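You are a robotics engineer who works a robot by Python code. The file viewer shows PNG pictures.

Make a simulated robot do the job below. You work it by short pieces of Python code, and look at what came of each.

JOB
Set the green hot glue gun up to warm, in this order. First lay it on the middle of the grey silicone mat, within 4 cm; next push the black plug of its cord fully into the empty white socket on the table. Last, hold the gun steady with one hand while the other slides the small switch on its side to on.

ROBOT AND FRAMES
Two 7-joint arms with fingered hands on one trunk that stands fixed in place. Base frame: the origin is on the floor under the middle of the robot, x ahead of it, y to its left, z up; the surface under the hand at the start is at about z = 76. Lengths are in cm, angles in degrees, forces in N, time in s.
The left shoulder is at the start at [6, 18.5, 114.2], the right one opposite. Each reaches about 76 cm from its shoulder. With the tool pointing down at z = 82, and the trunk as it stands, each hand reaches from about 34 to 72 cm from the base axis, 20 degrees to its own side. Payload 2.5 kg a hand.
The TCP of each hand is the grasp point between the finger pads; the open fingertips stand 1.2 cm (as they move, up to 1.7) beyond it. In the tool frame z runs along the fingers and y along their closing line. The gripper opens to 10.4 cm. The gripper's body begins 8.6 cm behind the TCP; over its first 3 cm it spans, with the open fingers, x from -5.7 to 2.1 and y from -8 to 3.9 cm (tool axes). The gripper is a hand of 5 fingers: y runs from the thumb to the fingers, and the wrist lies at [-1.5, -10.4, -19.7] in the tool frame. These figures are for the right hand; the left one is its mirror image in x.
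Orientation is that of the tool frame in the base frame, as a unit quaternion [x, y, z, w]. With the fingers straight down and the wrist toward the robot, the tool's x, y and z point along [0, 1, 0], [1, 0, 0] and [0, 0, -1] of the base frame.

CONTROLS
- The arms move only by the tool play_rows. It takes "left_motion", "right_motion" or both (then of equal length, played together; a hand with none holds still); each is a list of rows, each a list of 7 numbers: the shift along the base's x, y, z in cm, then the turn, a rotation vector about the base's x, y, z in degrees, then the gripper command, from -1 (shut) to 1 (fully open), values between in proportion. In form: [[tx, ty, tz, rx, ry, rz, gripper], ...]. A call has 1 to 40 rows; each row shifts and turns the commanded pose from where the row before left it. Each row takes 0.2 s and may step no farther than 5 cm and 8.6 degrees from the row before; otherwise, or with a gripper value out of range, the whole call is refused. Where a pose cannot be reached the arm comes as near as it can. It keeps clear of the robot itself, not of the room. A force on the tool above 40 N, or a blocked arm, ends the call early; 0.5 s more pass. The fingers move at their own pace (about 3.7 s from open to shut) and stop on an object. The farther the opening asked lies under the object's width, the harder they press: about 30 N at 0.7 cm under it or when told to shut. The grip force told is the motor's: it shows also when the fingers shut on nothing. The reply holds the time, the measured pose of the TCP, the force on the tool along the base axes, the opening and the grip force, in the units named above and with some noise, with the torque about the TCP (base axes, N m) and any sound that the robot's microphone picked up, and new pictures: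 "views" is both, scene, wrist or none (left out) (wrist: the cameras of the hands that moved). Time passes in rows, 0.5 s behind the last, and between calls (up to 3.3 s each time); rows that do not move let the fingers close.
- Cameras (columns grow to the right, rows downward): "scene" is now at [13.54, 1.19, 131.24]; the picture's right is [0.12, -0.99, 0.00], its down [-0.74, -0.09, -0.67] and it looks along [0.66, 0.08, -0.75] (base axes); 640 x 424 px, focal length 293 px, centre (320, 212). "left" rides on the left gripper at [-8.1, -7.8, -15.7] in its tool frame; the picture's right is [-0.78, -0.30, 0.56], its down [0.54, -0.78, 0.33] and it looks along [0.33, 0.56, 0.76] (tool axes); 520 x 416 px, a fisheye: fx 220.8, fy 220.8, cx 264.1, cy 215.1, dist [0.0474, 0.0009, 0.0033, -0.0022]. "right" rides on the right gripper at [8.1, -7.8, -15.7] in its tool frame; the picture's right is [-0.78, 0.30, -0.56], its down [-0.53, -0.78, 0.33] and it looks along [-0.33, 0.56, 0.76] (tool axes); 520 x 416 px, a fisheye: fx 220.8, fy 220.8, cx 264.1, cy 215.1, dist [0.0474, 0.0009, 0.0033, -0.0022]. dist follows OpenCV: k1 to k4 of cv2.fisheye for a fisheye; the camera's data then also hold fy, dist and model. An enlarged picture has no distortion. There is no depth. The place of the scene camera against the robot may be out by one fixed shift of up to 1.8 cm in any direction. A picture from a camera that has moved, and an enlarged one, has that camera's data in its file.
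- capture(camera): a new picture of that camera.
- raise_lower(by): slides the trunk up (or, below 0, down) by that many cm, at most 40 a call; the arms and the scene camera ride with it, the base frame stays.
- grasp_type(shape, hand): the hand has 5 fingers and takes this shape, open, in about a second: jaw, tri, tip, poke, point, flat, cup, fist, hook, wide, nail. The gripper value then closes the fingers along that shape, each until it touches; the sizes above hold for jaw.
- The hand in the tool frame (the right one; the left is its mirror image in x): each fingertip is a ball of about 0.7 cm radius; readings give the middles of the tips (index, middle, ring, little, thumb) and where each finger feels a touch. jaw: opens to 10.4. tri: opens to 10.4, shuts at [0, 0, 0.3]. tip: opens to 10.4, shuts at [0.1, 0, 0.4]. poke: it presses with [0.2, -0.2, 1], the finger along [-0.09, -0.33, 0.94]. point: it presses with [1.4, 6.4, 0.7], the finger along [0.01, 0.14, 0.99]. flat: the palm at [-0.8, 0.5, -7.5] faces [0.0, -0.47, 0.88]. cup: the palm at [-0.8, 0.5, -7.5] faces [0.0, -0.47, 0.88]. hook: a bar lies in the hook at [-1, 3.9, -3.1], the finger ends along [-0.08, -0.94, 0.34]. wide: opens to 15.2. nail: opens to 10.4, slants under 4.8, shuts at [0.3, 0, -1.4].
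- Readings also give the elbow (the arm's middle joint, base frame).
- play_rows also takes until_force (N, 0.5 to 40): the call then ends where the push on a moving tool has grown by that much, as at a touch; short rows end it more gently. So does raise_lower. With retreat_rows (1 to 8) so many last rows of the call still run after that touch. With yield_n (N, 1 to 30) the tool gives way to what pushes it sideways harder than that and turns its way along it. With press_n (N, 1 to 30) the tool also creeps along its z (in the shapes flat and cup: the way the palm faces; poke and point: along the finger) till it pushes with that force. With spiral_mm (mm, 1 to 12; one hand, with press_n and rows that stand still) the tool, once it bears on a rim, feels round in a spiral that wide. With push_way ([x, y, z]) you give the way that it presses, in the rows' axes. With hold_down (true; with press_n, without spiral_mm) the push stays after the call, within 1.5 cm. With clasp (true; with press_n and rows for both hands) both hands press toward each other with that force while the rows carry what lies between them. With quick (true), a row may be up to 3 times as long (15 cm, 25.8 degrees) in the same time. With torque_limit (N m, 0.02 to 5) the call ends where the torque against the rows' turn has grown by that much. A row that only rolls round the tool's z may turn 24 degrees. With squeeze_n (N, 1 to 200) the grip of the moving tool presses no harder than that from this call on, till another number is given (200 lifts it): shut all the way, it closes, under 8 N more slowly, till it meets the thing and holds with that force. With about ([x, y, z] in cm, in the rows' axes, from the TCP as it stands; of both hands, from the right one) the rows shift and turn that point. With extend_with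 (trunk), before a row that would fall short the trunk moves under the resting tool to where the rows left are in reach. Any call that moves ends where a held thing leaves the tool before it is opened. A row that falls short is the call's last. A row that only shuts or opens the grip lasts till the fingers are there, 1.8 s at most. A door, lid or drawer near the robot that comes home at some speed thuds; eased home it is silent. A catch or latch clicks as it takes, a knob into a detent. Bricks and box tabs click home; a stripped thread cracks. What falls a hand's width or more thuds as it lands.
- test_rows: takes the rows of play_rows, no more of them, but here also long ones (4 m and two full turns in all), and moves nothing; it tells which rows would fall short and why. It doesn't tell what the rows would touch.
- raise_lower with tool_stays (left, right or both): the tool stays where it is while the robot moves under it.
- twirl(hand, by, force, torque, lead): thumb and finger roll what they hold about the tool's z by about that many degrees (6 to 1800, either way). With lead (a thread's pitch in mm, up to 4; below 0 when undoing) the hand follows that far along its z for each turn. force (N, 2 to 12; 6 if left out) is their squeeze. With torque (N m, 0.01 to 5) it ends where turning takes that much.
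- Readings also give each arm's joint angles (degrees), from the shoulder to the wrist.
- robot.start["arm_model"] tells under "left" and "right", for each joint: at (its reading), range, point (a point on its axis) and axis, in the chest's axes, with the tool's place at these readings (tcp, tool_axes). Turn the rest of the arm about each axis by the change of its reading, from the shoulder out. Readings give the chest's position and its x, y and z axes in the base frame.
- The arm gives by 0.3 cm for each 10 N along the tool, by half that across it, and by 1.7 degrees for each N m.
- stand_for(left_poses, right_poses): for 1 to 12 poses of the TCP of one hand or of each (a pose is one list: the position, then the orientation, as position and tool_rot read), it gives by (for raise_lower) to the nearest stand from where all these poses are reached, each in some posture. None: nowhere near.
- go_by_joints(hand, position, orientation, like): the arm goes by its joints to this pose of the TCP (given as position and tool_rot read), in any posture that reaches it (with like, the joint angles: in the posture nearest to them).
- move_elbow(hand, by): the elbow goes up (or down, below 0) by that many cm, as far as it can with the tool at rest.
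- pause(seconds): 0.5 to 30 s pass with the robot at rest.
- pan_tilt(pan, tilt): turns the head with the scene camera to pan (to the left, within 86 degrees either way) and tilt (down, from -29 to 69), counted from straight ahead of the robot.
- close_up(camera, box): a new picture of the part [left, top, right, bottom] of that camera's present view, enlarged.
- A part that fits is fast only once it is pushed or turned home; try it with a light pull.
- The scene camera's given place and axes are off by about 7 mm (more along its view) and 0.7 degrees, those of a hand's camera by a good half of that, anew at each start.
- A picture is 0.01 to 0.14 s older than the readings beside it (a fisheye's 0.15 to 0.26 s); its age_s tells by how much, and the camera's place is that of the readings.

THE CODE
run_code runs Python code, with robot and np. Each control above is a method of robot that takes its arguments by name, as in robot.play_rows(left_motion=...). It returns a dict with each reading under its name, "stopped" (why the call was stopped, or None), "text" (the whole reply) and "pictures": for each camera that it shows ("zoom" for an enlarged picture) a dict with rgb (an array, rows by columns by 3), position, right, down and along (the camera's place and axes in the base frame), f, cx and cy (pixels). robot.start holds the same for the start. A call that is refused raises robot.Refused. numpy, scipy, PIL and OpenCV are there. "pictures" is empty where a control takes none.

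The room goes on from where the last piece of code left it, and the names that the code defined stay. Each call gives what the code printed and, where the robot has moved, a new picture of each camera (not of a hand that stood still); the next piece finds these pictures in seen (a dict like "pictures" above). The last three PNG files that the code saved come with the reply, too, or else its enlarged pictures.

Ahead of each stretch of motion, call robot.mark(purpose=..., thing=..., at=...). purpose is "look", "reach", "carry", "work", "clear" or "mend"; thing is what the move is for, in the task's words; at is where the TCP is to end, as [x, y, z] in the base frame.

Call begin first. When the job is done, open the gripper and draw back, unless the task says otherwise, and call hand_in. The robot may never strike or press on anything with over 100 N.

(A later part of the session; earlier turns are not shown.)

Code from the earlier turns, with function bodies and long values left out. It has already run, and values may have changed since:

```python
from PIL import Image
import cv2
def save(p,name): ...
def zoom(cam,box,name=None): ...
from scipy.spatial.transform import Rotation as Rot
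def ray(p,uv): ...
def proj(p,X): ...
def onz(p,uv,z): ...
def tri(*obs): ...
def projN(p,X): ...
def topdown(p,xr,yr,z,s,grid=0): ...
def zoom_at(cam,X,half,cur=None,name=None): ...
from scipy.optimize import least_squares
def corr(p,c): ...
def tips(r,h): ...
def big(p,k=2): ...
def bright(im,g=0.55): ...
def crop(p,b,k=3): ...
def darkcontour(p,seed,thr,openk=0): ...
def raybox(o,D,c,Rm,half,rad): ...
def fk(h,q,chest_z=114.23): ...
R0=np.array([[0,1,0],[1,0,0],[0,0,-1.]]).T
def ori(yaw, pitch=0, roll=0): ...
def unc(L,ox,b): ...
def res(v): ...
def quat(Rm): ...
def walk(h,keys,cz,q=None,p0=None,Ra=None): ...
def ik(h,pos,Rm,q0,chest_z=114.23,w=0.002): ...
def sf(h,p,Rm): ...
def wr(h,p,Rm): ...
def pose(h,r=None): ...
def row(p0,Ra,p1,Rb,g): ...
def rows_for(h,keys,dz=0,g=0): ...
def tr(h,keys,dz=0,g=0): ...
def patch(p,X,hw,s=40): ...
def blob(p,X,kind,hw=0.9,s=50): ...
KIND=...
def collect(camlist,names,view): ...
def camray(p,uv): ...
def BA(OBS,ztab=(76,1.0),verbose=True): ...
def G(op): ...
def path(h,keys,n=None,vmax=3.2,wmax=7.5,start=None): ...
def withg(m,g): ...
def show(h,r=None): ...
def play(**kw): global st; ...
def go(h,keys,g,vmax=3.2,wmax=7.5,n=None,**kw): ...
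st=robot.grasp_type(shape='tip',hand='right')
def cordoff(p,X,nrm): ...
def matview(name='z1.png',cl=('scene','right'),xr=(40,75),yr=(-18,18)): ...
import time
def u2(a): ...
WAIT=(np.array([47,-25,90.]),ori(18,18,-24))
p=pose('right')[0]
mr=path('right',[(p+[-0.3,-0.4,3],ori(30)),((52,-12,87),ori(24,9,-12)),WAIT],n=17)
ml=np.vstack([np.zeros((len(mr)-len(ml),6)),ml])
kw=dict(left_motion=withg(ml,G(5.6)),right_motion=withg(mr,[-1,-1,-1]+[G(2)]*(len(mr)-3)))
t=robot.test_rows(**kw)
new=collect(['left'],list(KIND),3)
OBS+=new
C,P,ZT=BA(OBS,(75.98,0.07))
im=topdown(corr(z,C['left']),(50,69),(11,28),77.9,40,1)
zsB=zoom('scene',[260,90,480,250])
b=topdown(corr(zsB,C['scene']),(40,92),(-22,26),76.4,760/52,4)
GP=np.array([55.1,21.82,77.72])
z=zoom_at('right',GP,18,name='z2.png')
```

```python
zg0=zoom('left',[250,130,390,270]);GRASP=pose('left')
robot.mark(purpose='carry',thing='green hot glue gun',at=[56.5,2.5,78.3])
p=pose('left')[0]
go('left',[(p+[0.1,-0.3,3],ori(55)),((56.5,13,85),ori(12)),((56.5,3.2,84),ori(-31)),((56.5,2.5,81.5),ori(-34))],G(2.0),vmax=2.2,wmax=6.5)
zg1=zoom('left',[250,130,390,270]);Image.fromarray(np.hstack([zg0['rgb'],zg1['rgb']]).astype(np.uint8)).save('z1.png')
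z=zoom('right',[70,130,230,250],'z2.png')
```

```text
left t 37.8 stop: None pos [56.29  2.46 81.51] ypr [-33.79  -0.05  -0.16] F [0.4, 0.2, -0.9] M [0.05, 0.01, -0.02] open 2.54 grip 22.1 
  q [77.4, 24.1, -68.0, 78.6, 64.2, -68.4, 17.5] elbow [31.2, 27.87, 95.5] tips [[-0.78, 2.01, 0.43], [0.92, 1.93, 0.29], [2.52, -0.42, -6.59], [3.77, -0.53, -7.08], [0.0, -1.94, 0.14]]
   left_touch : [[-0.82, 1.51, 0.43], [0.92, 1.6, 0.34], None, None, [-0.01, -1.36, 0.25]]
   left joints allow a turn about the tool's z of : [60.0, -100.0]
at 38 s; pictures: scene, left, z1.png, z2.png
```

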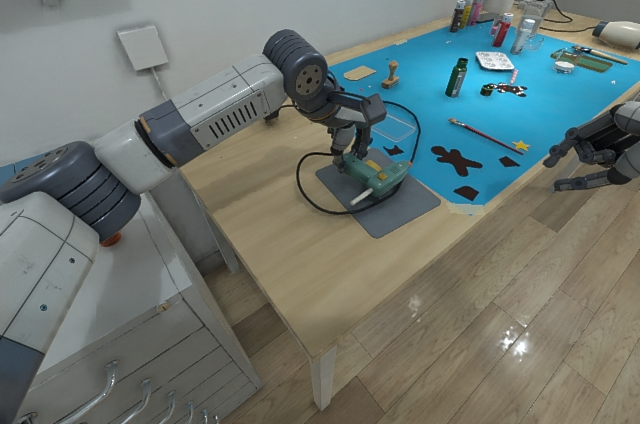

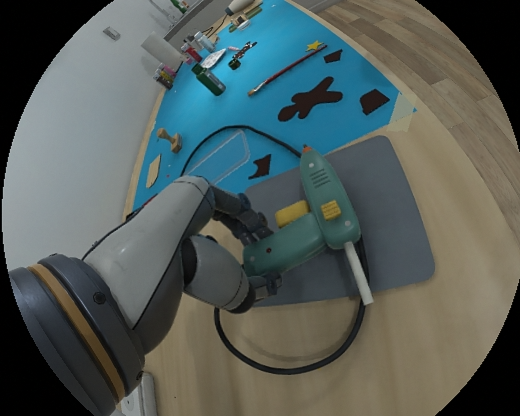

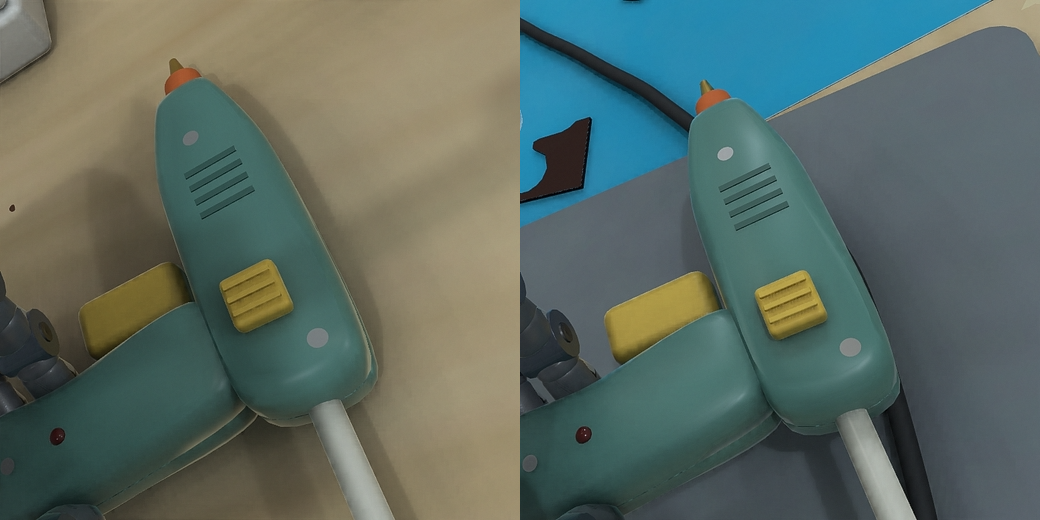

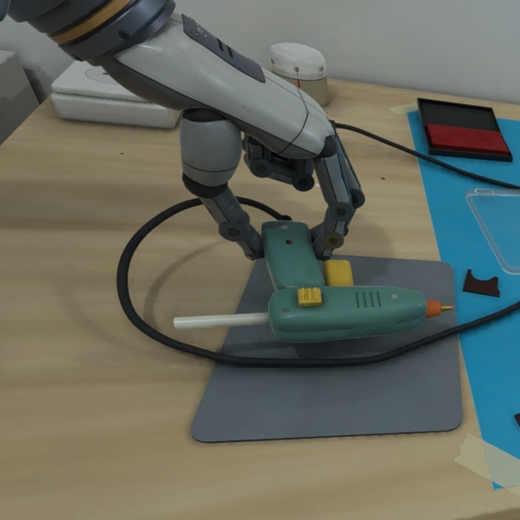

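```python
zR=z
GUN_ST=np.array([(0,1.6),(0,-1.6),(6.5,-1.6),(10,-0.7),(12.1,0),(10,0.7),(6.5,1.6),(5.2,1.7),(5.1,4.9),(3.7,4.9),(3.2,9.0),(-0.1,8.7),(0.7,1.7)])
es0,et0=u2(49.4),u2(139.4);O0=np.array([59.55,16.4,77.3])
GUN_T=np.array([GRASP[1].T@(O0+s*es0+t*et0-GRASP[0]) for s,t in GUN_ST])
def drawpoly(im,Xs,xr,yr,s,col=(255,0,0)):
    cv2.polylines(im,[np.array([((yr[1]-X[1])*s,(xr[1]-X[0])*s) for X in Xs]).astype(np.int32)],True,col,1)
p,Rm=pose('left');xr,yr=(38,92),(-22,26);ims=[]
zsB=zoom('scene',[260,90,480,250])
for zz,c in((zR,'right'),(zsB,'scene')):
    im=topdown(corr(zz,C[c]),xr,yr,76.5,16,4);drawpoly(im,GUN_T@Rm.T+p,xr,yr,16);ims.append(im)
Image.fromarray(np.hstack(ims)).save('z1.png')
z=zoom('scene',[252,100,297,130],'z2.png')
```

```text
at 38 s; pictures: z1.png, z2.png
```

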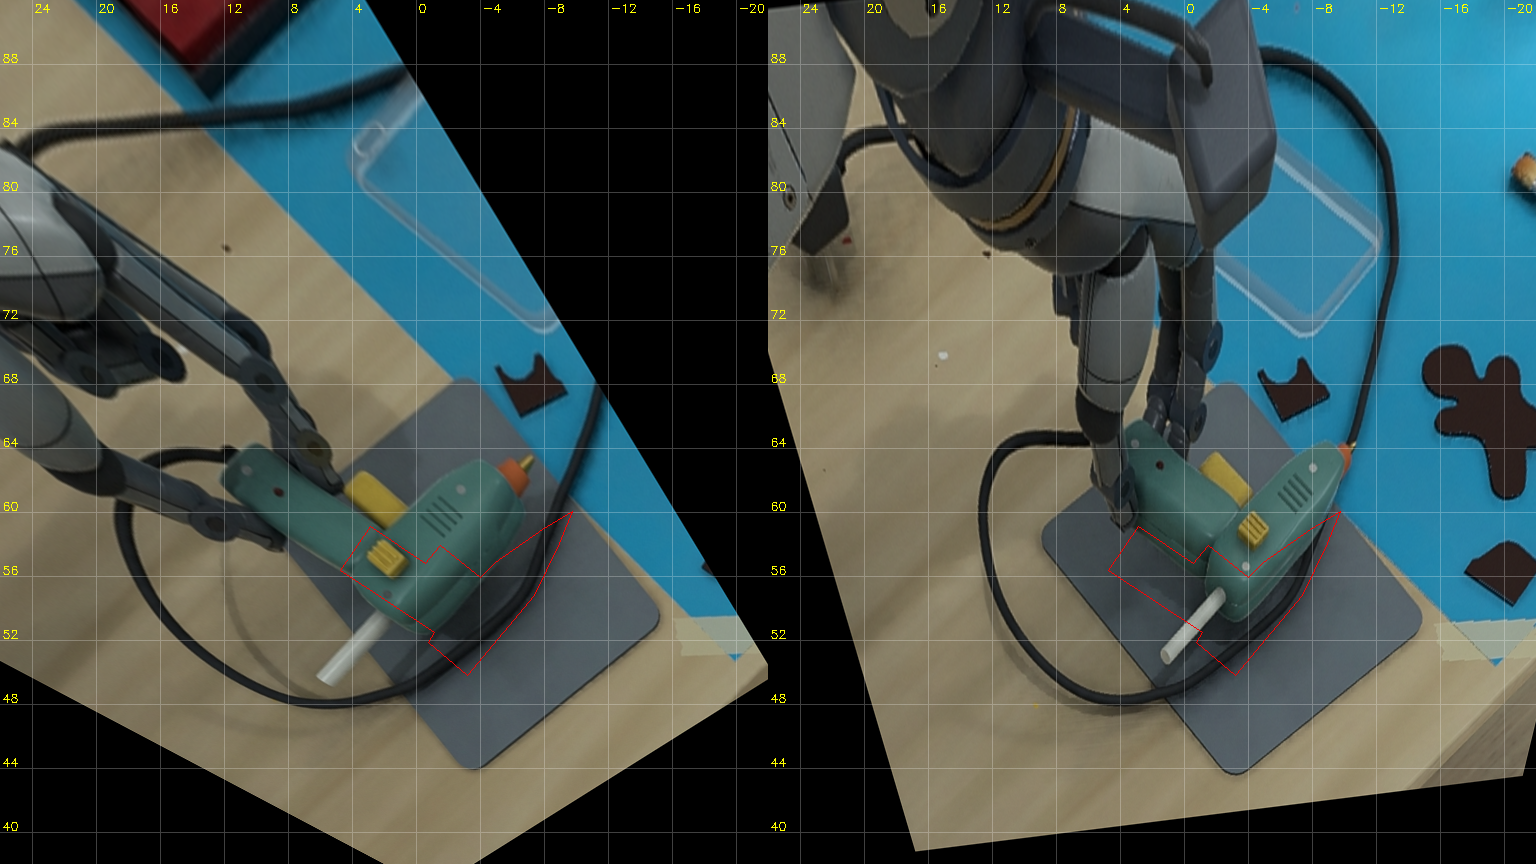

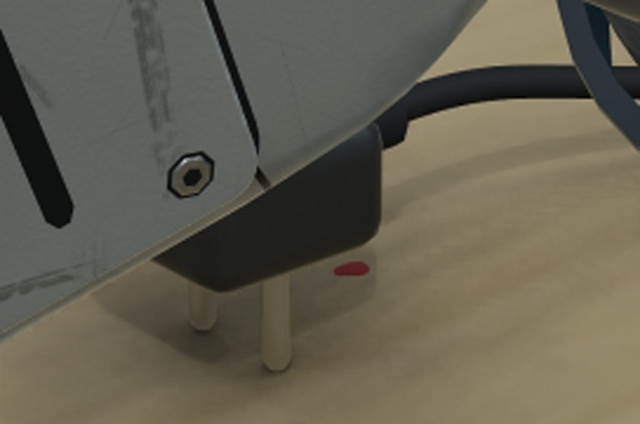

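```python
src='''
import numpy as np
from scipy.spatial.transform import Rotation as Rot
from scipy.interpolate import CubicSpline
def resample(Pts,N):
    Pts=np.array(Pts,float);d=np.r_[0,np.cumsum(np.linalg.norm(np.diff(Pts,axis=0),axis=1))]
    f=CubicSpline(d,Pts);t=np.linspace(0,d[-1],1000);X=f(t);s=np.r_[0,np.cumsum(np.linalg.norm(np.diff(X,axis=0),axis=1))]
    return f(np.interp(np.linspace(0,s[-1],N+1),s,t))
def frames(X):
    T=np.diff(X,axis=0);T/=np.linalg.norm(T,axis=1)[:,None];Y=np.cross([0,0,1.],T);Y/=np.linalg.norm(Y,axis=1)[:,None]
    return np.stack([T,Y,np.cross(T,Y)],2)
def skew(T):
    S=np.zeros((len(T),3,3));S[:,0,1]=-T[:,2];S[:,0,2]=T[:,1];S[:,1,0]=T[:,2];S[:,1,2]=-T[:,0];S[:,2,0]=-T[:,1];S[:,2,1]=T[:,0];return S
class Cord:
    def __init__(s,X,A,B,EI=1000,mu=0.6,rest=0.,jf=0.,ke=1.,Xrest=None):
        s.N=N=len(X)-1;s.l=np.linalg.norm(np.diff(X,axis=0),axis=1).mean();s.R=frames(X);s.X=X.copy()
        s.k=np.full(N+1,EI/s.l);s.k[[0,-1]]*=ke;s.mu=mu;s.jf=jf
        F=np.concatenate([[A],frames(X if Xrest is None else Xrest),[B]])
        s.Q=Rot.from_rotvec(rest*Rot.from_matrix(F[:-1].transpose(0,2,1)@F[1:]).as_rotvec()).as_matrix()
        s.r=s.joint(s.R,A,B)[0];s.Nf=np.where(X[:,2]<76.6,s.l,0.);s.obs=[]
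        D=np.zeros((N+1,N));D[np.arange(N),np.arange(N)]=1;D[np.arange(1,N+1),np.arange(N)]=-1;s.D=D
        s.tri=np.tril(np.ones((N+1,N)),-1)
    def joint(s,R,A,B):
        F=np.concatenate([[A],R,[B]]);return Rot.from_matrix(s.Q.transpose(0,2,1)@F[:-1].transpose(0,2,1)@F[1:]).as_rotvec(),F[1:]
    def step(s,a,A,b,B,it=22):
        N,l=s.N,s.l;R=s.R;X0=s.X;r0=s.r;kc=60.;kb=60.;ep=0.03;ej=0.003;cv=0.03
        def ev(R,jac):
            T=R[:,:,0];X=np.vstack([a,a+l*np.cumsum(T,0)]);r,Fc=s.joint(R,A,B)
            on=(X[:,1]<X[:,0]-20)&(X[:,1]>28.7-X[:,0])&(X0[:,2]>74.5)
            pen=np.maximum(76.38-X[:,2],0)*on;dx=(X-X0)[:,:2];nd=np.sqrt((dx**2).sum(1)+ep**2);dr=r-r0;nr=np.sqrt(dr**2+ej**2)
            E=0.5*(s.k*(r**2).sum(1)).sum()+l*X[:,2].sum()+0.5*kc*(pen**2).sum()+0.5*kb*((X[-1]-b)**2).sum()+s.mu*(s.Nf*nd).sum()+s.jf*nr.sum()+0.5*cv*((X-X0)**2).sum()
            ob=[]
            for p,q,rad in s.obs:
                t=np.clip((X-p)@(q-p)/((q-p)@(q-p)),0,1);v=X-p-t[:,None]*(q-p);dd=np.linalg.norm(v,axis=1)+1e-9;pe=np.maximum(rad+0.3-dd,0);pe[0]=0
                E+=0.5*kc*(pe**2).sum();ob.append((pe,v/dd[:,None]))
            if not jac: return E
            gx=cv*(X-X0);gx[:,2]+=l-kc*pen;gx[-1]+=kb*(X[-1]-b);wf=s.mu*s.Nf/nd;gx[:,:2]+=wf[:,None]*dx
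            W=np.zeros((N+1,3,3))+cv*np.eye(3);W[:,0,0]+=wf;W[:,1,1]+=wf;W[:,2,2]+=kc*((X[:,2]<76.4)&on);W[-1]+=kb*np.eye(3)
            for pe,n in ob:
                gx-=kc*pe[:,None]*n;W+=kc*(pe>0)[:,None,None]*n[:,:,None]*n[:,None,:]
            J=(s.tri[:,None,:,None]*(-l*skew(T)).transpose(1,0,2)[None]).reshape(N+1,3,3*N)
            Jf=J.reshape(-1,3*N);H=Jf.T@(W@J).reshape(-1,3*N);g=Jf.T@gx.ravel()
            m=np.einsum('nij,nj->ni',Fc,s.k[:,None]*r+s.jf*dr/nr);g+=(s.D.T@m).ravel()
            Kj=(Fc*(s.k[:,None]+s.jf/nr)[:,None,:])@Fc.transpose(0,2,1);H4=H.reshape(N,3,N,3);i=np.arange(N)
            H4[i,:,i,:]+=Kj[:-1]+Kj[1:];H4[i[1:],:,i[:-1],:]-=Kj[1:-1];H4[i[:-1],:,i[1:],:]-=Kj[1:-1]
            ten=np.maximum(-((s.tri.T@gx)*T).sum(1),0)*l
            H[np.diag_indices(3*N)]+=np.repeat(ten+2.,3)
            return E,g,H,X,r,pen,m
        for k in range(it):
            E,g,H,X,r,pen,m=ev(R,True);d=-np.linalg.solve(H,g).reshape(N,3);al=min(1,0.25/np.abs(d).max())
            for _ in range(6):
                Rn=Rot.from_rotvec(al*d).as_matrix()@R
                if ev(Rn,False)<E: break
                al*=0.4
            R=Rn
            if k>3: s.Nf=0.7*s.Nf+0.3*np.minimum(kc*pen,60)
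        E,g,H,X,r,pen,m=ev(R,True);s.R,s.X,s.r,s.m=R,X,r,m
        return X
'''
open('cordsim.py','w').write(src)
import importlib,sys,os,copy;sys.path.insert(0,'.');import cordsim;importlib.reload(cordsim);from cordsim import *
print(os.cpu_count())
Rz=lambda a:Rot.from_euler('z',a,degrees=True).as_matrix()
far=[(76,-13.1,76.35),(82,-12.6,76.35),(86.5,-9,76.35),(88.3,-4,76.35),(87,1,76.4),(84.7,6,76.7),(83,12,77.6),(81,17.5,78.6),(78.1,20.5,79.0)]
near=[(52.55,23.75,77.3),(50,24.3,76.6),(47.6,24,76.35),(46.2,20,76.35),(46.3,15,76.35)]
XR=resample(near+[(47.5,10,76.35),(50.6,3.9,76.4),(54.6,-3.4,76.4),(62,-8.1,76.4),(68,-10.7,76.35)]+far,26)
X31=resample(near+[(48.5,10,76.35),(52.6,4.5,76.4),(56.8,-1.7,76.4),(63.2,-6.7,76.4),(68,-9.7,76.35)]+far,26)
A0=Rz(143);a0=XR[0];B0=Rz(147);b0=XR[-1]
exT=GRASP[1].T@(a0-GRASP[0]);exR=GRASP[1].T@A0
def poses(keys,start,vmax=1.5,wmax=7):
    m=path('left',keys,vmax=vmax,wmax=wmax,start=start);p,Rm=start;out=[]
    for r in m:
        p=p+r[:3];Rm=Rot.from_rotvec(np.radians(r[3:])).as_matrix()@Rm;out.append((p,Rm))
    return out
carry=poses([(GRASP[0]+[0.1,-0.3,3],ori(55)),((56.5,13,85),ori(12)),((56.5,3.2,84),ori(-31)),((56.3,2.5,81.7),ori(-34))],GRASP)
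oR=np.array([(92-v/16,26-u/16) for u,v in[(200,454),(170,459),(145,473),(128,495),(122,520),(125,555),(138,595),(165,635),(205,670),(250,692),(295,702),(340,703),(385,697),(420,686),(455,660),(495,625),(525,592),(545,555),(565,500),(585,440),(598,400)]])
oS=np.array([(92-v/16,26-(u-768)/16) for u,v in[(1088,438),(1050,438),(1015,446),(995,468),(984,510),(985,560),(997,610),(1022,655),(1060,686),(1110,699),(1160,694),(1205,675),(1245,645),(1280,605),(1300,565),(1310,535),(1355,440),(1365,400),(1378,335),(1392,265),(1393,215),(1386,165),(1365,115),(1330,75),(1295,56),(1262,51)]])
camR,camS=corr(zR,C['right'])['position'],corr(zsB,C['scene'])['position']
def shadow(X,c,z=76.5): return (c+(X-c)*((z-c[2])/(X[:,2]-c[2]))[:,None])[:,:2]
def err(X,sets):
    Xd=resample(X,300);return np.sqrt(np.mean(np.concatenate([np.linalg.norm(shadow(Xd,c)[None]-o[:,None],axis=2).min(1) for o,c in sets])**2))
def run1(**kw):
    c=Cord(X31,A0,B0,Xrest=XR,**kw)
    for _ in range(3): c.step(a0,A0,b0,B0)
    e0=np.sqrt(np.mean(np.sum((c.X-X31)**2,1)))
    for p,Rm in carry: c.step(p+Rm@exT,Rm@exR,b0,B0)
    return c,e0,err(c.X,[(oR,camR),(oS,camS)])
t0=time.time();c,e0,e1=run1(EI=1000,mu=0.6,rest=1.,ke=0.5);print(c.l*26,e0,e1,time.time()-t0)
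```

```text
2
100.90794123111064 0.31436762031153503 1.8476843160426177 0.17265033721923828
at 38 s; pictures: none, as the robot has not moved
```

```python
rng=np.random.default_rng(0);resu=[];t0=time.time()
while time.time()-t0<50:
    kw=dict(EI=float(np.exp(rng.uniform(np.log(300),np.log(8000)))),mu=float(rng.uniform(0.3,1.2)),rest=float(rng.choice([0,1.])),ke=float(np.exp(rng.uniform(np.log(0.1),np.log(2)))))
    kw['jf']=float(rng.choice([0,0.01,0.03])*kw['EI'])
    c,e0,e1=run1(**kw);resu.append((e1+0.3*e0,e0,e1,kw))
resu.sort(key=lambda x:x[0]);print(len(resu))
for r in resu[:12]: print(np.round(r[:3],2),{k:round(v,2) for k,v in r[3].items()})
for r in [r for r in resu if r[3]['rest']==0][:3]: print(np.round(r[:3],2),{k:round(v,2) for k,v in r[3].items()})
```

```text
233
[0.77 0.19 0.71] {'EI': 4333.3, 'mu': 1.12, 'rest': 1.0, 'ke': 0.89, 'jf': 43.33}
[0.87 0.18 0.82] {'EI': 3117.61, 'mu': 0.94, 'rest': 1.0, 'ke': 1.25, 'jf': 93.53}
[0.88 0.2  0.82] {'EI': 4921.77, 'mu': 1.04, 'rest': 1.0, 'ke': 0.4, 'jf': 49.22}
[0.91 0.18 0.85] {'EI': 2848.94, 'mu': 0.89, 'rest': 1.0, 'ke': 0.32, 'jf': 85.47}
[0.93 0.21 0.86] {'EI': 5653.39, 'mu': 1.07, 'rest': 1.0, 'ke': 0.31, 'jf': 56.53}
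[0.95 0.25 0.88] {'EI': 3606.58, 'mu': 1.06, 'rest': 1.0, 'ke': 0.94, 'jf': 0.0}
[0.95 0.2  0.89] {'EI': 1996.91, 'mu': 0.76, 'rest': 1.0, 'ke': 1.43, 'jf': 19.97}
[0.97 0.18 0.92] {'EI': 2929.01, 'mu': 0.83, 'rest': 1.0, 'ke': 0.47, 'jf': 87.87}
[1.04 0.21 0.98] {'EI': 5505.27, 'mu': 1.09, 'rest': 1.0, 'ke': 0.83, 'jf': 55.05}
[1.05 0.18 0.99] {'EI': 5994.53, 'mu': 1.15, 'rest': 1.0, 'ke': 0.14, 'jf': 179.84}
[1.1  0.18 1.05] {'EI': 1450.67, 'mu': 0.51, 'rest': 1.0, 'ke': 1.59, 'jf': 43.52}
[1.11 0.23 1.04] {'EI': 1310.25, 'mu': 0.56, 'rest': 1.0, 'ke': 1.29, 'jf': 13.1}
[1.72 1.   1.42] {'EI': 4576.36, 'mu': 0.77, 'rest': 0.0, 'ke': 0.86, 'jf': 137.29}
[1.76 1.05 1.45] {'EI': 2945.67, 'mu': 0.48, 'rest': 0.0, 'ke': 0.75, 'jf': 88.37}
[1.76 0.71 1.55] {'EI': 3161.44, 'mu': 0.74, 'rest': 0.0, 'ke': 1.02, 'jf': 94.84}
at 38 s; pictures: none, as the robot has not moved
```

```python
ENS=[run1(**resu[i][3])[0] for i in(0,1,2,5)]
CASE=np.array([(70.9,-7.3),(77,-12.7),(87.5,-1),(81.3,4.4)]);SCRAP=np.array([(66,-6.3),(67.3,-9.3),(69.7,-7.6),(69,-4.9)])
GING=np.array([(70.5,-15),(65,-15),(61,-19),(61,-27),(70.5,-27)]);SCRAP2=np.array([(56.5,-17.5),(54.5,-20.6),(57,-22.5),(58.5,-20)]);INK=np.array([(86.5,13.5),(95,5),(103,13.5),(95,22)])
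MATP=np.array([(58.5,9.3),(68.7,-2.7),(53.5,-15.3),(43.3,-3.2)]);MAT=np.array([56.0,-3.0,76.2]);SOCK=np.array([(61.3,38),(67.2,32),(74.3,39),(68.3,45)])
TIMER=np.array([[85.5+3.3*np.cos(a),33+3.3*np.sin(a)] for a in np.linspace(0,6.28,12)])
def gunpoly(p,Rm): return GUN_T@Rm.T+p
def gunobs(p,Rm):
    f=lambda s,t:Rm@(GRASP[1].T@(O0+s*es0+t*et0-GRASP[0]))+p
    return [(f(1.3,0),f(8.5,0),1.45),(f(2.1,2),f(1.6,7),1.45),(f(-4.7,0),f(0,0),0.35),(f(9,0),f(12,0),0.3)]
def plot(curves,guns=(),xr=(28,100),yr=(-26,48),s=7,extra=()):
    im=np.full((int((xr[1]-xr[0])*s),int((yr[1]-yr[0])*s),3),245,np.uint8)
    for Q in(CASE,SCRAP,GING,SCRAP2,INK,MATP,SOCK,TIMER): drawpoly(im,Q,xr,yr,s,(0,90,200))
    drawpoly(im,[(24.4,4.3),(76,56),(130,2),(78,-49)],xr,yr,s,(150,120,60))
    for g in guns: drawpoly(im,g,xr,yr,s,(0,150,0))
    for X in extra: cv2.polylines(im,[np.array([((yr[1]-x[1])*s,(xr[1]-x[0])*s) for x in X]).astype(np.int32)],False,(200,0,200),1)
    for X in curves:
        for a,b in zip(X[:-1],X[1:]):
            h=(a[2]+b[2])/2-76.3;col=(0,0,0) if h<1 else (255,int(min(200,60+h*5)),0)
            cv2.line(im,(int((yr[1]-a[1])*s),int((xr[1]-a[0])*s)),(int((yr[1]-b[1])*s),int((xr[1]-b[0])*s)),col,1,cv2.LINE_AA)
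    return im
cur=carry[-1]
def tcp_for(dl,off=(0,0)):
    v=Rz(dl)@[5.5,-0.5,0];return (np.array([MAT[0]-v[0]+off[0],MAT[1]-v[1]+off[1],77.95]),ori(56+dl))
def up(k,h): return (k[0]+[0,0,h],k[1])
opts={'d-60':[up(tcp_for(-60),3.5),tcp_for(-60)],'d-35':[up(tcp_for(-35),3.5),tcp_for(-35)],'d-10':[up(tcp_for(-10),3.5),tcp_for(-10)],
'loop-60':[((51,-4,81.5),ori(-22)),up(tcp_for(-60),3),tcp_for(-60)],'loop-45':[((50,-3,81.5),ori(-15)),up(tcp_for(-45),3),tcp_for(-45)],'loop-30':[((50,-2,81.5),ori(-10)),up(tcp_for(-30),3),tcp_for(-30)]}
ims=[];AFT={}
for k,keys in opts.items():
    cs=[]
    for c0 in ENS:
        c=copy.deepcopy(c0)
        for p,Rm in poses(keys,cur,1.0): c.step(p+Rm@exT,Rm@exR,b0,B0)
        cs.append(c)
    AFT[k]=cs;im=plot([c.X for c in cs],[gunpoly(*keys[-1])],xr=(35,92),yr=(-22,26),s=9);cv2.putText(im,k,(5,20),0,0.6,(0,0,0),1);ims.append(im)
Image.fromarray(np.vstack([np.hstack(ims[:3]),np.hstack(ims[3:])])).save('z1.png')
ims=[]
for zz,cn,cp in((zR,'right',camR),(zsB,'scene',camS)):
    im=topdown(corr(zz,C[cn]),(38,92),(-22,26),76.5,12,0)
    for c in ENS: cv2.polylines(im,[np.array([((26-x[1])*12,(92-x[0])*12) for x in shadow(c.X,cp)]).astype(np.int32)],False,(255,0,0),1)
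    ims.append(im)
Image.fromarray(np.hstack(ims)).save('z2.png')
```

```text
at 38 s; pictures: z1.png, z2.png
```

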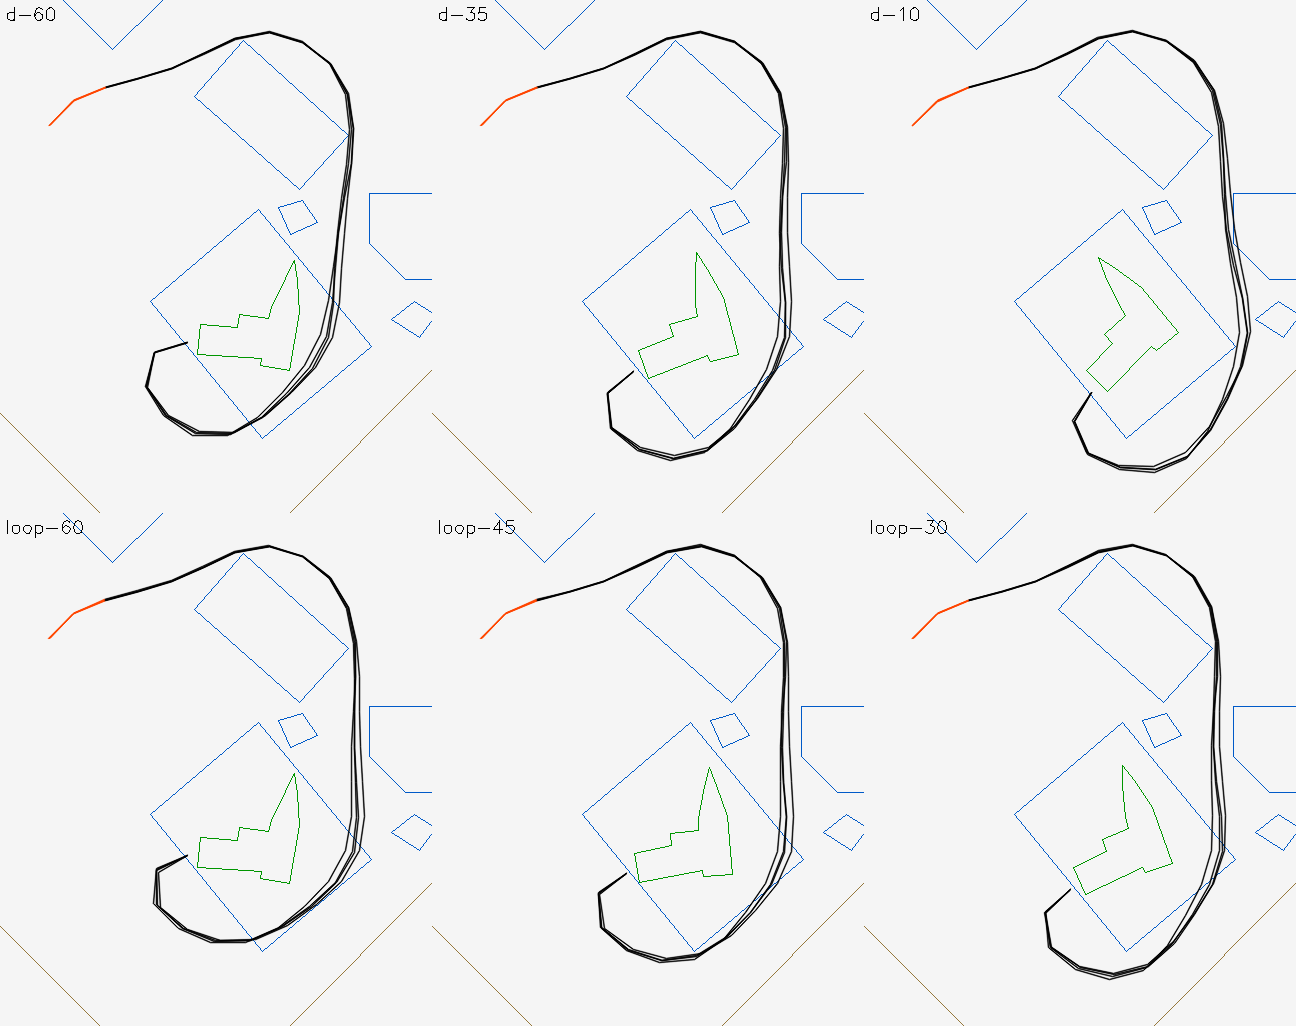

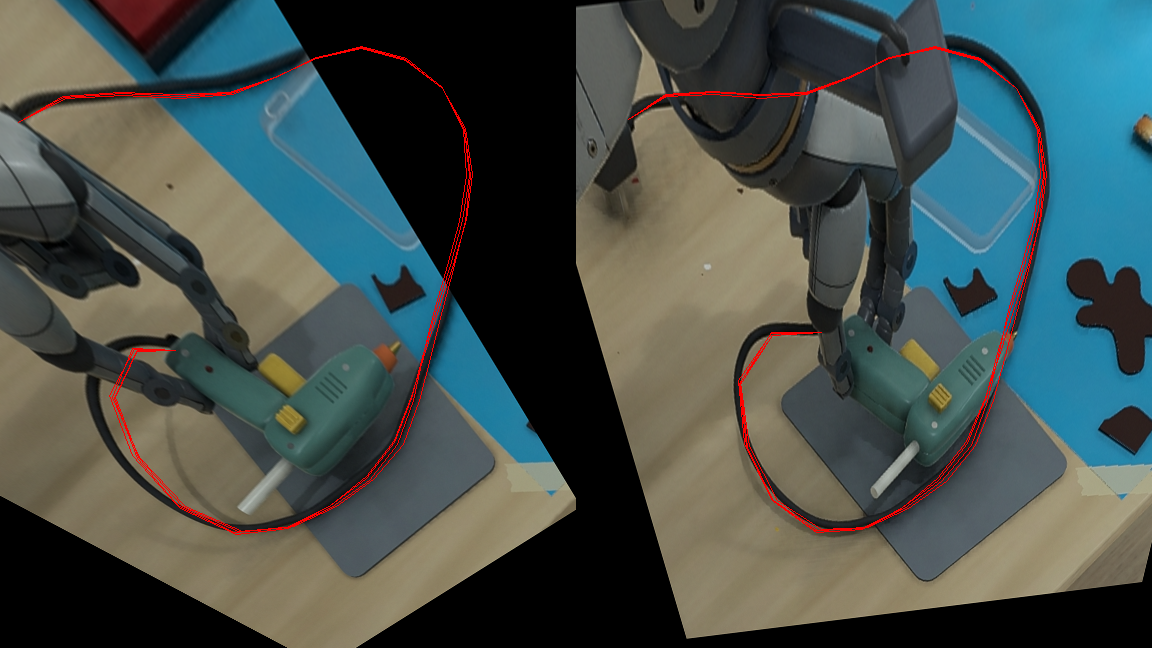

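```python
PC0=np.array([75.5,22.6,79.0]);RP0=Rot.from_euler('ZY',[-33,6.8],degrees=True).as_matrix()
bT=RP0.T@(b0-PC0);BT=RP0.T@B0
def polyd(Q,X):
    Q=np.array(Q,float);E=np.roll(Q,-1,0)-Q;v=X[:,None,:2]-Q[None];t=np.clip((v*E).sum(2)/(E*E).sum(1),0,1)
    d=np.linalg.norm(v-t[...,None]*E,axis=2).min(1);cr=E[None,:,0]*v[...,1]-E[None,:,1]*v[...,0]
    return np.where((cr>0).all(1)|(cr<0).all(1),-d,d)
def dense(X,k=4): return np.stack([np.interp(np.arange(0,len(X)-1+1e-9,1/k),np.arange(len(X)),X[:,i]) for i in range(3)],1)
def clear(X):
    Xd=dense(X);out=[]
    for Q,h in((CASE,1.1),(SCRAP,0.4),(GING,0.4),(SCRAP2,0.4),(INK,1.8),(TIMER,6)):
        d=polyd(Q,Xd);out.append(np.maximum(d-0.3,Xd[:,2]-76.3-h).min() if h>1 else np.where(Xd[:,2]-76.3-h>0.3,np.maximum(d-0.3,Xd[:,2]-76.3-h),d-0.3).min())
    return np.array(out)
def RP(yaw,pitch=0,roll=0): return Rot.from_euler('ZYX',[yaw,pitch,roll],degrees=True).as_matrix()
SC=(P['holeL']+P['holeR'])/2
def simplug(c0,gun,keys,start=None,vmax=2.0):
    c=copy.deepcopy(c0);p,Rm=gun;c.obs=gunobs(p,Rm);a,A=p+Rm@exT,Rm@exR;H=[];M=[]
    for q,Rq in poses(keys,start or (PC0,RP0),vmax):
        c.step(a,A,q+Rq@bT,Rq@BT);H.append(c.X);M.append(np.linalg.norm(c.m[[0,-1]],axis=1))
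    return c,np.array(H),np.array([clear(X) for X in H]),np.array(M)
ims=[]
tail=[((60,24,82),RP(-100)),((60,24,79),RP(-100)),((SC[0],SC[1],85),RP(-135)),((SC[0],SC[1],80.6),RP(-135))]
PO={'H20':[((75,16,88),RP(-33)),((72,10,98),RP(-45)),((63,20,96),RP(-80))]+tail,
'H35':[((75,14,90),RP(-33)),((72,0,110),RP(-45)),((63,12,108),RP(-80))]+tail,
'H55':[((75,12,92),RP(-33)),((72,-5,115),RP(-45)),((65,-8,131),RP(-60)),((62,12,118),RP(-80))]+tail}
for dl,k in((-60,'d-60'),(-35,'d-35')):
    rw=[]
    for n,keys in PO.items():
        rs=[simplug(c0,tcp_for(dl),keys) for c0 in AFT[k][:3]]
        print(dl,n,[np.round(r[2].min(0),1) for r in rs],rs[0][3].max(0))
        im=plot([r[0].X for r in rs],[gunpoly(*tcp_for(dl))]);im2=plot(rs[0][1][::4],[gunpoly(*tcp_for(dl))]);im=np.minimum(im,(im2*0.4+245*0.6).astype(np.uint8));cv2.putText(im,k+n,(5,20),0,0.6,(0,0,0),1);rw.append(im)
    ims.append(np.hstack(rw))
Image.fromarray(np.vstack(ims)).save('z1.png')
```

```text
-60 H20 [array([-1.2, -1.5,  1. ,  3.1,  3.6, 11.1]), array([-1.2, -1.7,  1.3,  4.4,  3.6, 11.1]), array([-1.2, -0.9,  0.5,  2.6,  3.6, 11.1])] [ 86.89 657.22]
-60 H35 [array([-1.3, -1.4, -0.6,  3.3,  3.6, 11.1]), array([-1.3, -1.7, -0.1,  3.9,  3.6, 11.1]), array([-1.3, -1. , -0.4,  3. ,  3.6, 11.1])] [ 87.91 657.68]
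-60 H55 [array([-1.2, -1.7, -1.1, -0.1,  3.6, 11.1]), array([-1.2, -1.8, -0.9,  0.2,  3.6, 11.1]), array([-1.3, -1.2, -1.4, -0. ,  3.6, 11.1])] [103.68 624.24]
-35 H20 [array([-1.2, -1.3, -0.4,  0.9,  3.6, 11.1]), array([-1.2, -1.4,  0.4,  2.1,  3.6, 11. ]), array([-1.2, -0.7, -0.9,  0.5,  3.6, 11.1])] [ 78.  645.1]
-35 H35 [array([-1.3, -1.3, -0.9,  1.2,  3.6, 11.1]), array([-1.3, -1.5, -1.4,  1.8,  3.6, 11. ]), array([-1.3, -0.6, -1.1,  1. ,  3.6, 11.1])] [ 78.1  645.73]
-35 H55 [array([-1.3, -1.3, -1.8, -1.2,  3.6, 11.1]), array([-1.3, -1.4, -1.7, -0.7,  3.6, 11. ]), array([-1.4, -1.5, -2.4, -1. ,  3.6, 11.1])] [ 78.22 620.92]
at 38 s; pictures: z1.png
```

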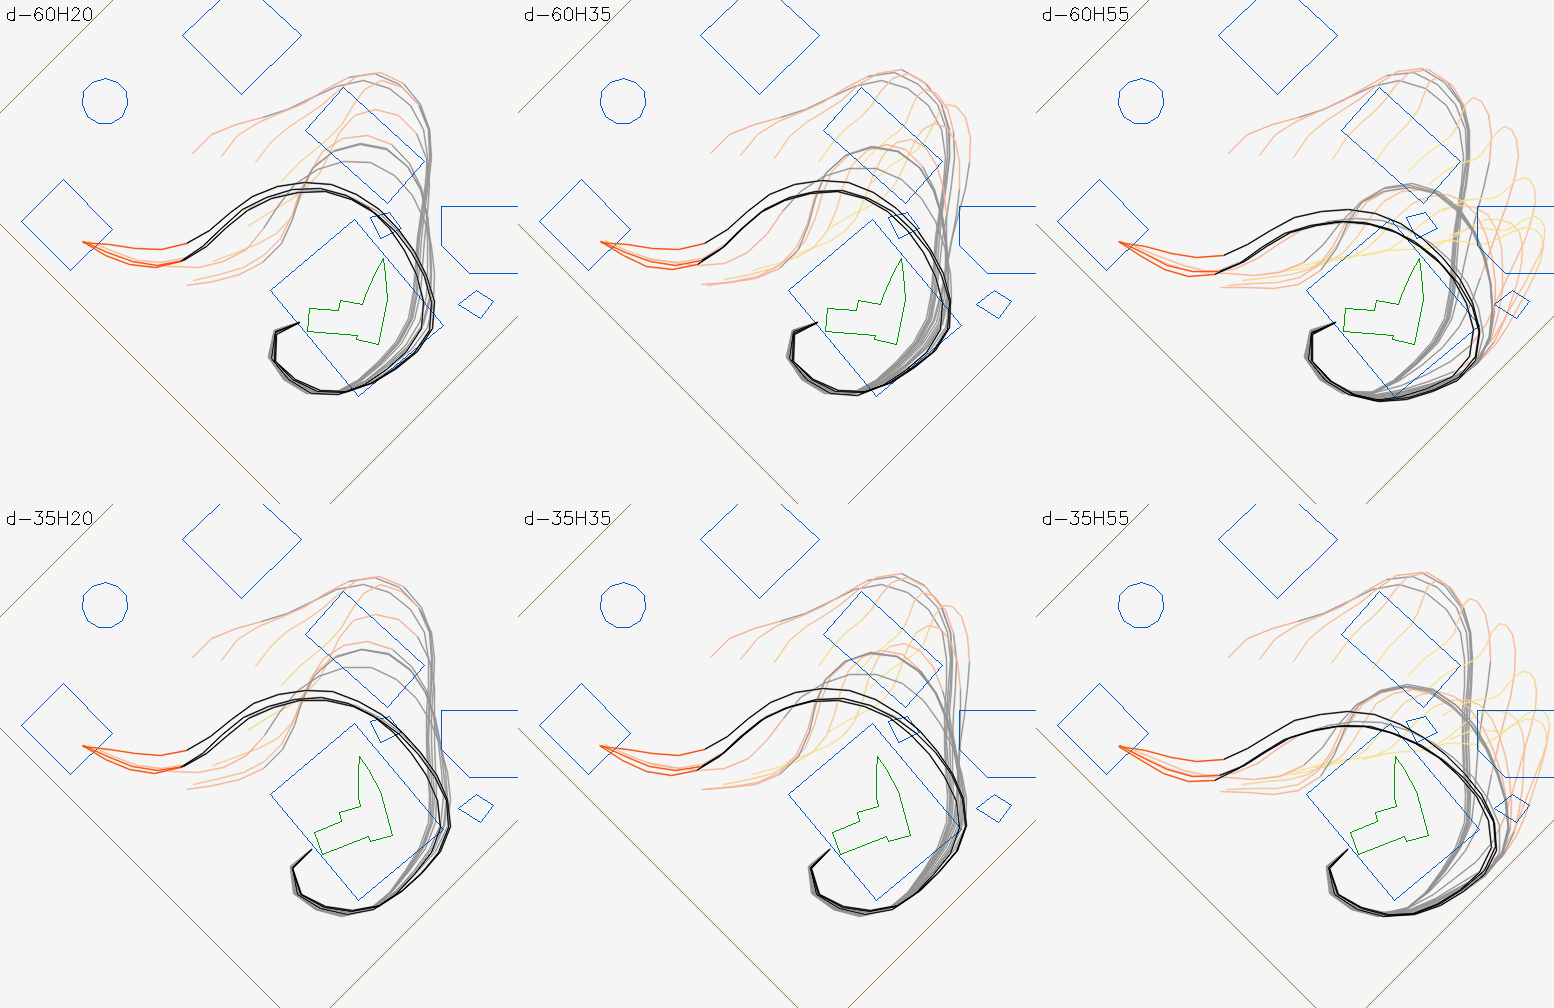

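```python
def place(c0,dl,off=(0,0)):
    c=copy.deepcopy(c0);k=tcp_for(dl,off)
    for p,Rm in poses([up(k,3.5),k],cur,1.0): c.step(p+Rm@exT,Rm@exR,b0,B0)
    return c
head=[((72,23,78.4),RP(-38,-35)),((68.5,21,78.3),RP(-48,-43)),((68,17,90),RP(-60,-30))]
def tl(h): return [((SC[0]-3,SC[1]-3,80+h),RP(-125)),((SC[0],SC[1],86),RP(-135)),((SC[0],SC[1],80.6),RP(-135))]
PO={'A':head+[((62,20,105),RP(-90,0))]+tl(18),'B':head+[((58,22,115),RP(-90,0)),((55,36,112),RP(-110,0))]+tl(18),'C':head+[((52,22,108),RP(-70,0)),((48,38,100),RP(-90,0))]+tl(10)}
ims=[]
for dl in(-70,-45,-20):
    rw=[];cs=[place(c0,dl) for c0 in ENS[:3]]
    for n,keys in PO.items():
        rs=[simplug(c0,tcp_for(dl),keys) for c0 in cs]
        print(dl,n,[np.round(r[2].min(0)[:4],1) for r in rs],[round(r[2][-1,1],1) for r in rs])
        im=plot([r[0].X for r in rs],[gunpoly(*tcp_for(dl))],xr=(32,92),s=6.5);im2=plot(rs[0][1][::3],[gunpoly(*tcp_for(dl))],xr=(32,92),s=6.5);im=np.minimum(im,(im2*0.4+245*0.6).astype(np.uint8));cv2.putText(im,str(dl)+n,(5,20),0,0.6,(0,0,0),1);rw.append(im)
    ims.append(np.hstack(rw))
Image.fromarray(np.vstack(ims)).save('z1.png')
```

```text
-70 A [array([-0.7, -1.4,  1.9,  5.1]), array([-0.6, -1.5,  1.8,  6.3]), array([-0.9, -1.4,  1.4,  4.4])] [np.float64(-0.6), np.float64(-0.3), np.float64(-1.0)]
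-70 B [array([-0.5,  0.7,  1.9,  5.7]), array([-0.5,  0.7,  1.8,  6.4]), array([-0.7,  0.7,  1.4,  4.9])] [np.float64(3.3), np.float64(4.2), np.float64(1.8)]
-70 C [array([-0.7, -0.2,  1.9,  5.4]), array([-0.6, -0.2,  1.8,  6.3]), array([-0.8, -0.4,  1.4,  4.6])] [np.float64(3.0), np.float64(2.9), np.float64(1.7)]
-45 A [array([-0.7, -1.4,  1.1,  3. ]), array([-0.6, -1.5,  1.1,  4.1]), array([-0.7, -1.6,  0.4,  2.5])] [np.float64(-0.6), np.float64(-0.5), np.float64(-1.2)]
-45 B [array([-0.6,  1. ,  1.2,  3.5]), array([-0.5,  1. ,  1.1,  4.4]), array([-0.6,  0.9,  0.5,  2.9])] [np.float64(3.6), np.float64(4.2), np.float64(2.0)]
-45 C [array([-0.6, -0.3,  1.1,  3.3]), array([-0.6,  0.2,  1.1,  4.2]), array([-0.7, -0.6,  0.4,  2.6])] [np.float64(3.2), np.float64(3.2), np.float64(2.1)]
-20 A [array([-0.6, -1.5, -0.6,  0.1]), array([-0.6, -1.6, -0.1,  1.3]), array([-0.7, -1.6, -1.2, -0.1])] [np.float64(-0.6), np.float64(-0.6), np.float64(-1.2)]
-20 B [array([-0.5,  1.3, -0.6,  0.7]), array([-0.5,  1.2, -0.1,  1.6]), array([-0.7,  1.2, -1.2,  0.3])] [np.float64(3.6), np.float64(4.2), np.float64(2.1)]
-20 C [array([-0.6,  0.1, -0.6,  0.4]), array([-0.6,  0.3, -0.1,  1.5]), array([-0.8, -0.3, -1.2,  0. ])] [np.float64(3.5), np.float64(3.6), np.float64(2.6)]
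at 38 s; pictures: z1.png
```

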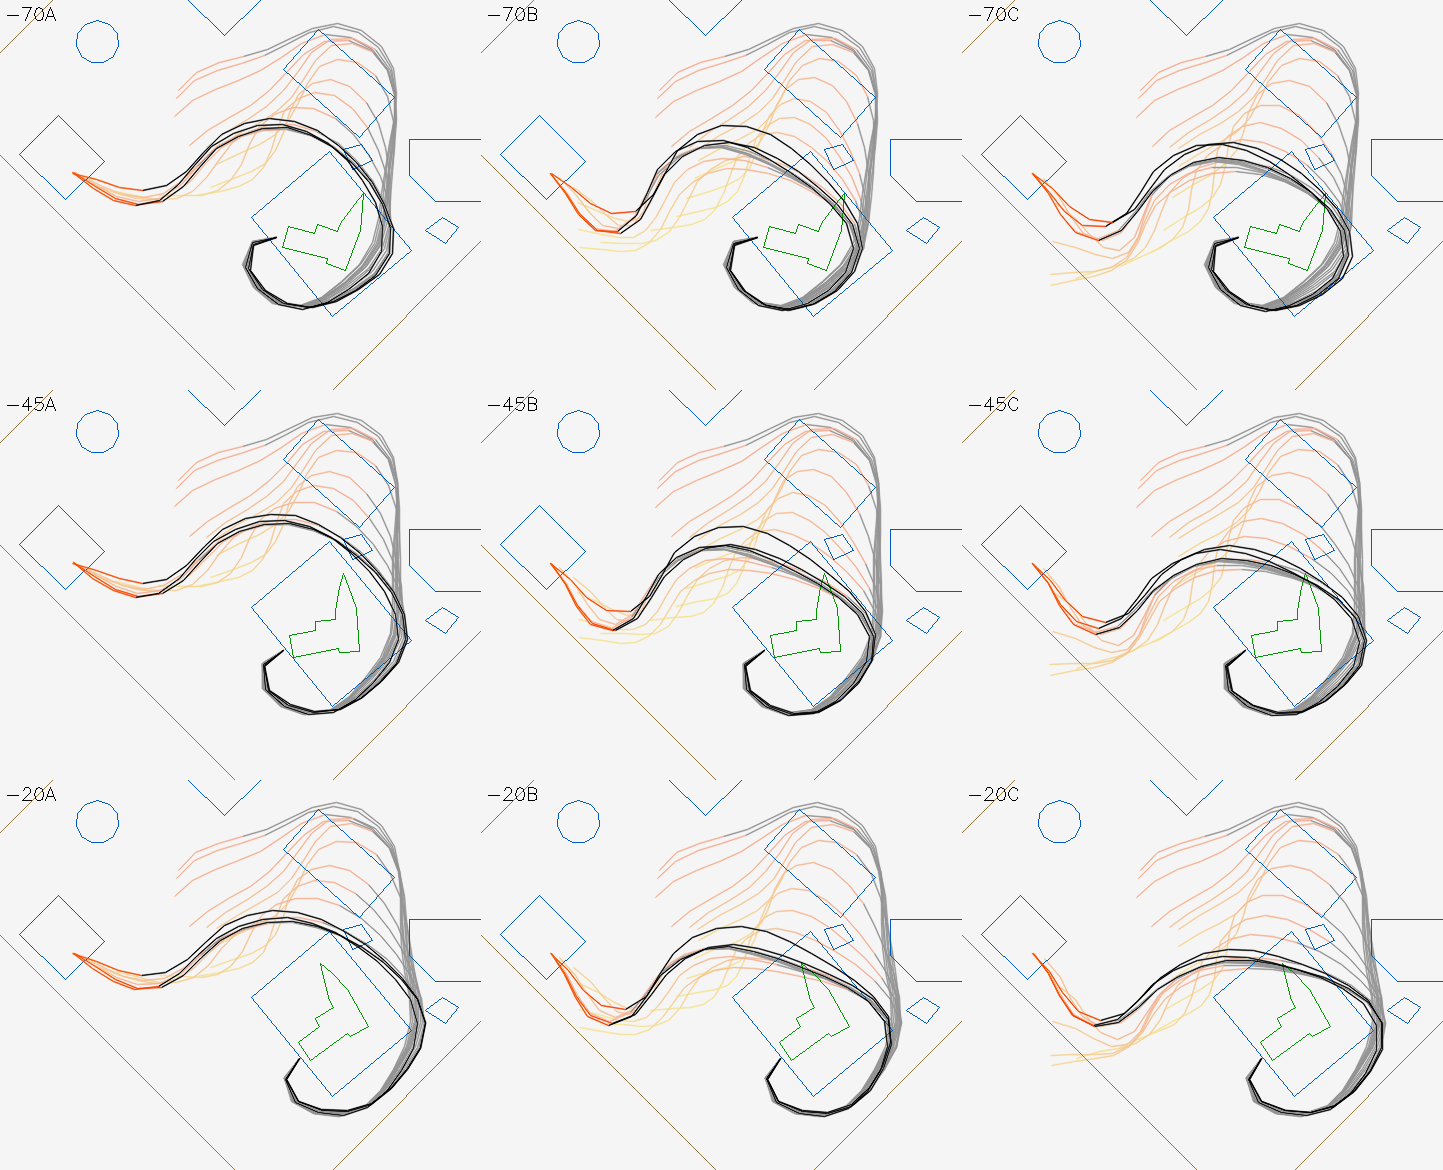

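```python
for dl in(-55,-45,-35):
    k=tcp_for(dl,(-0.2,0));es,et=u2(49.4+dl),u2(139.4+dl);sw=MAT+(2.7-4.7)*es+(0.2-2.4)*et
    for lr in(15,25):
      for a in[(25,20,-30),(15,25,-30),(20,15,-40)]:
        pk=sw-1.6*es;pk[2]=80.2
        r=robot.test_rows(left_motion=rows_for('left',[(k[0],ori(56+dl,0,lr))]*3,g=G(2)),right_motion=rows_for('right',[WAIT,(pk,ori(*a)),(pk+1.5*es,ori(*a))],g=-1))
        print(dl,lr,a,r['text'].split('\n')[0][:170])
```

```text
-55 15 (25, 20, -30) every row is in reach
-55 15 (15, 25, -30) every row is in reach
-55 15 (20, 15, -40) every row is in reach
-55 25 (25, 20, -30) every row is in reach
-55 25 (15, 25, -30) every row is in reach
-55 25 (20, 15, -40) every row is in reach
-45 15 (25, 20, -30) every row is in reach
-45 15 (15, 25, -30) every row is in reach
-45 15 (20, 15, -40) every row is in reach
-45 25 (25, 20, -30) every row is in reach
-45 25 (15, 25, -30) every row is in reach
-45 25 (20, 15, -40) every row is in reach
-35 15 (25, 20, -30) every row is in reach
-35 15 (15, 25, -30) every row is in reach
-35 15 (20, 15, -40) every row is in reach
-35 25 (25, 20, -30) every row is in reach
-35 25 (15, 25, -30) every row is in reach
-35 25 (20, 15, -40) every row is in reach
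at 38 s; pictures: scene
```

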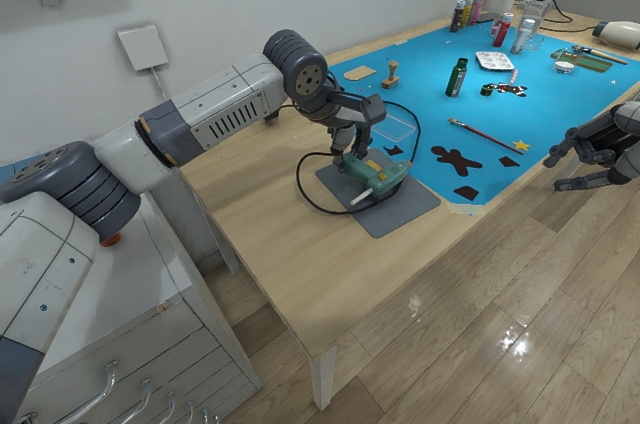

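```python
r=robot.test_rows(left_motion=rows_for('left',[(tcp_for(-45)[0],ori(11))],g=G(2)),right_motion=rows_for('right',[((52,-4,80),ori(10,0,0))],g=-1));print('collision test:',r['text'].split('\n')[0][:200])
gn=['screw_front','screw_back','led','screw_handle','nozzle'];GM={n:P[n].copy() for n in gn+['switch','stick']}
def pnp(obs,x0=np.zeros(6),c=None,prior=None):
    c=GM['led'] if c is None else c
    def f(v):
        Rm=Rot.from_rotvec(v[3:]).as_matrix();r=[]
        for n,p,uv in obs:
            o,d=ray(p,uv);e=Rm@(GM[n]-c)+c+v[:3]-o;r+=list(e-d*(e@d))
        if prior: r+=list(prior(v))
        return np.array(r)
    s=least_squares(f,x0);Rm=Rot.from_rotvec(s.x[3:]).as_matrix();return Rm,c+s.x[:3]-Rm@c,np.abs(s.fun).max()
Rg,tg,e=pnp([(n,corr(zg1,C['left']),uv) for n,uv in zip(gn,[(205.5,154),(330,347.5),(64,435),(9.5,463.5),(184,81)])],np.r_[0,-20,4,0,0,-1.57])
print(Rot.from_matrix(Rg).as_euler('ZYX',degrees=True),e,Rg@GM['led']+tg)
p,Rm=pose('left');Rrel=Rg.T@Rm;prel=Rg.T@(p-tg)   # hand in the gun's start frame
GC=O0+4.6*es0+2.4*et0
def hand_for(dl,h):
    Rd=Rz(dl);return Rd@(prel-GC)+[MAT[0],MAT[1],GC[2]+0.25+h],Rd@Rrel
k=hand_for(-45,0);print(k[0],Rot.from_matrix(k[1]@R0.T).as_euler('ZXY',degrees=True))
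robot.mark(purpose='carry',thing='green hot glue gun',at=k[0].tolist())
go('left',[hand_for(-48,2.6),hand_for(-45,1.3)],G(2.0),vmax=1.2,wmax=6)
zR=zoom('right',[70,130,230,250],'z2.png')
```

```text
collision test: every row is in reach
[-90.06   6.07   2.77] 0.009481542343198868 [55.77  1.63 82.12]
[52.57  1.3  78.07] [11.36 -6.43 -1.02]
left t 40.5 stop: None pos [52.59  1.38 79.32] ypr [11.25  0.91  6.53] F [0.0, -0.5, -1.5] M [0.08, 0.0, -0.01] open 2.54 grip 22.0 
  q [73.2, 20.7, -72.2, 95.2, 38.4, -89.9, 79.8] elbow [30.92, 26.26, 93.24] tips [[-0.78, 2.01, 0.43], [0.92, 1.93, 0.29], [2.52, -0.42, -6.59], [3.77, -0.53, -7.08], [0.1, -1.87, 0.21]]
   left_touch : [[-0.81, 1.55, 0.45], [0.85, 1.58, 0.38], None, None, [0.07, -1.41, 0.22]]
   left joints allow a turn about the tool's z of : [130.0, -90.0]
at 41 s; pictures: scene, left, z2.png
```

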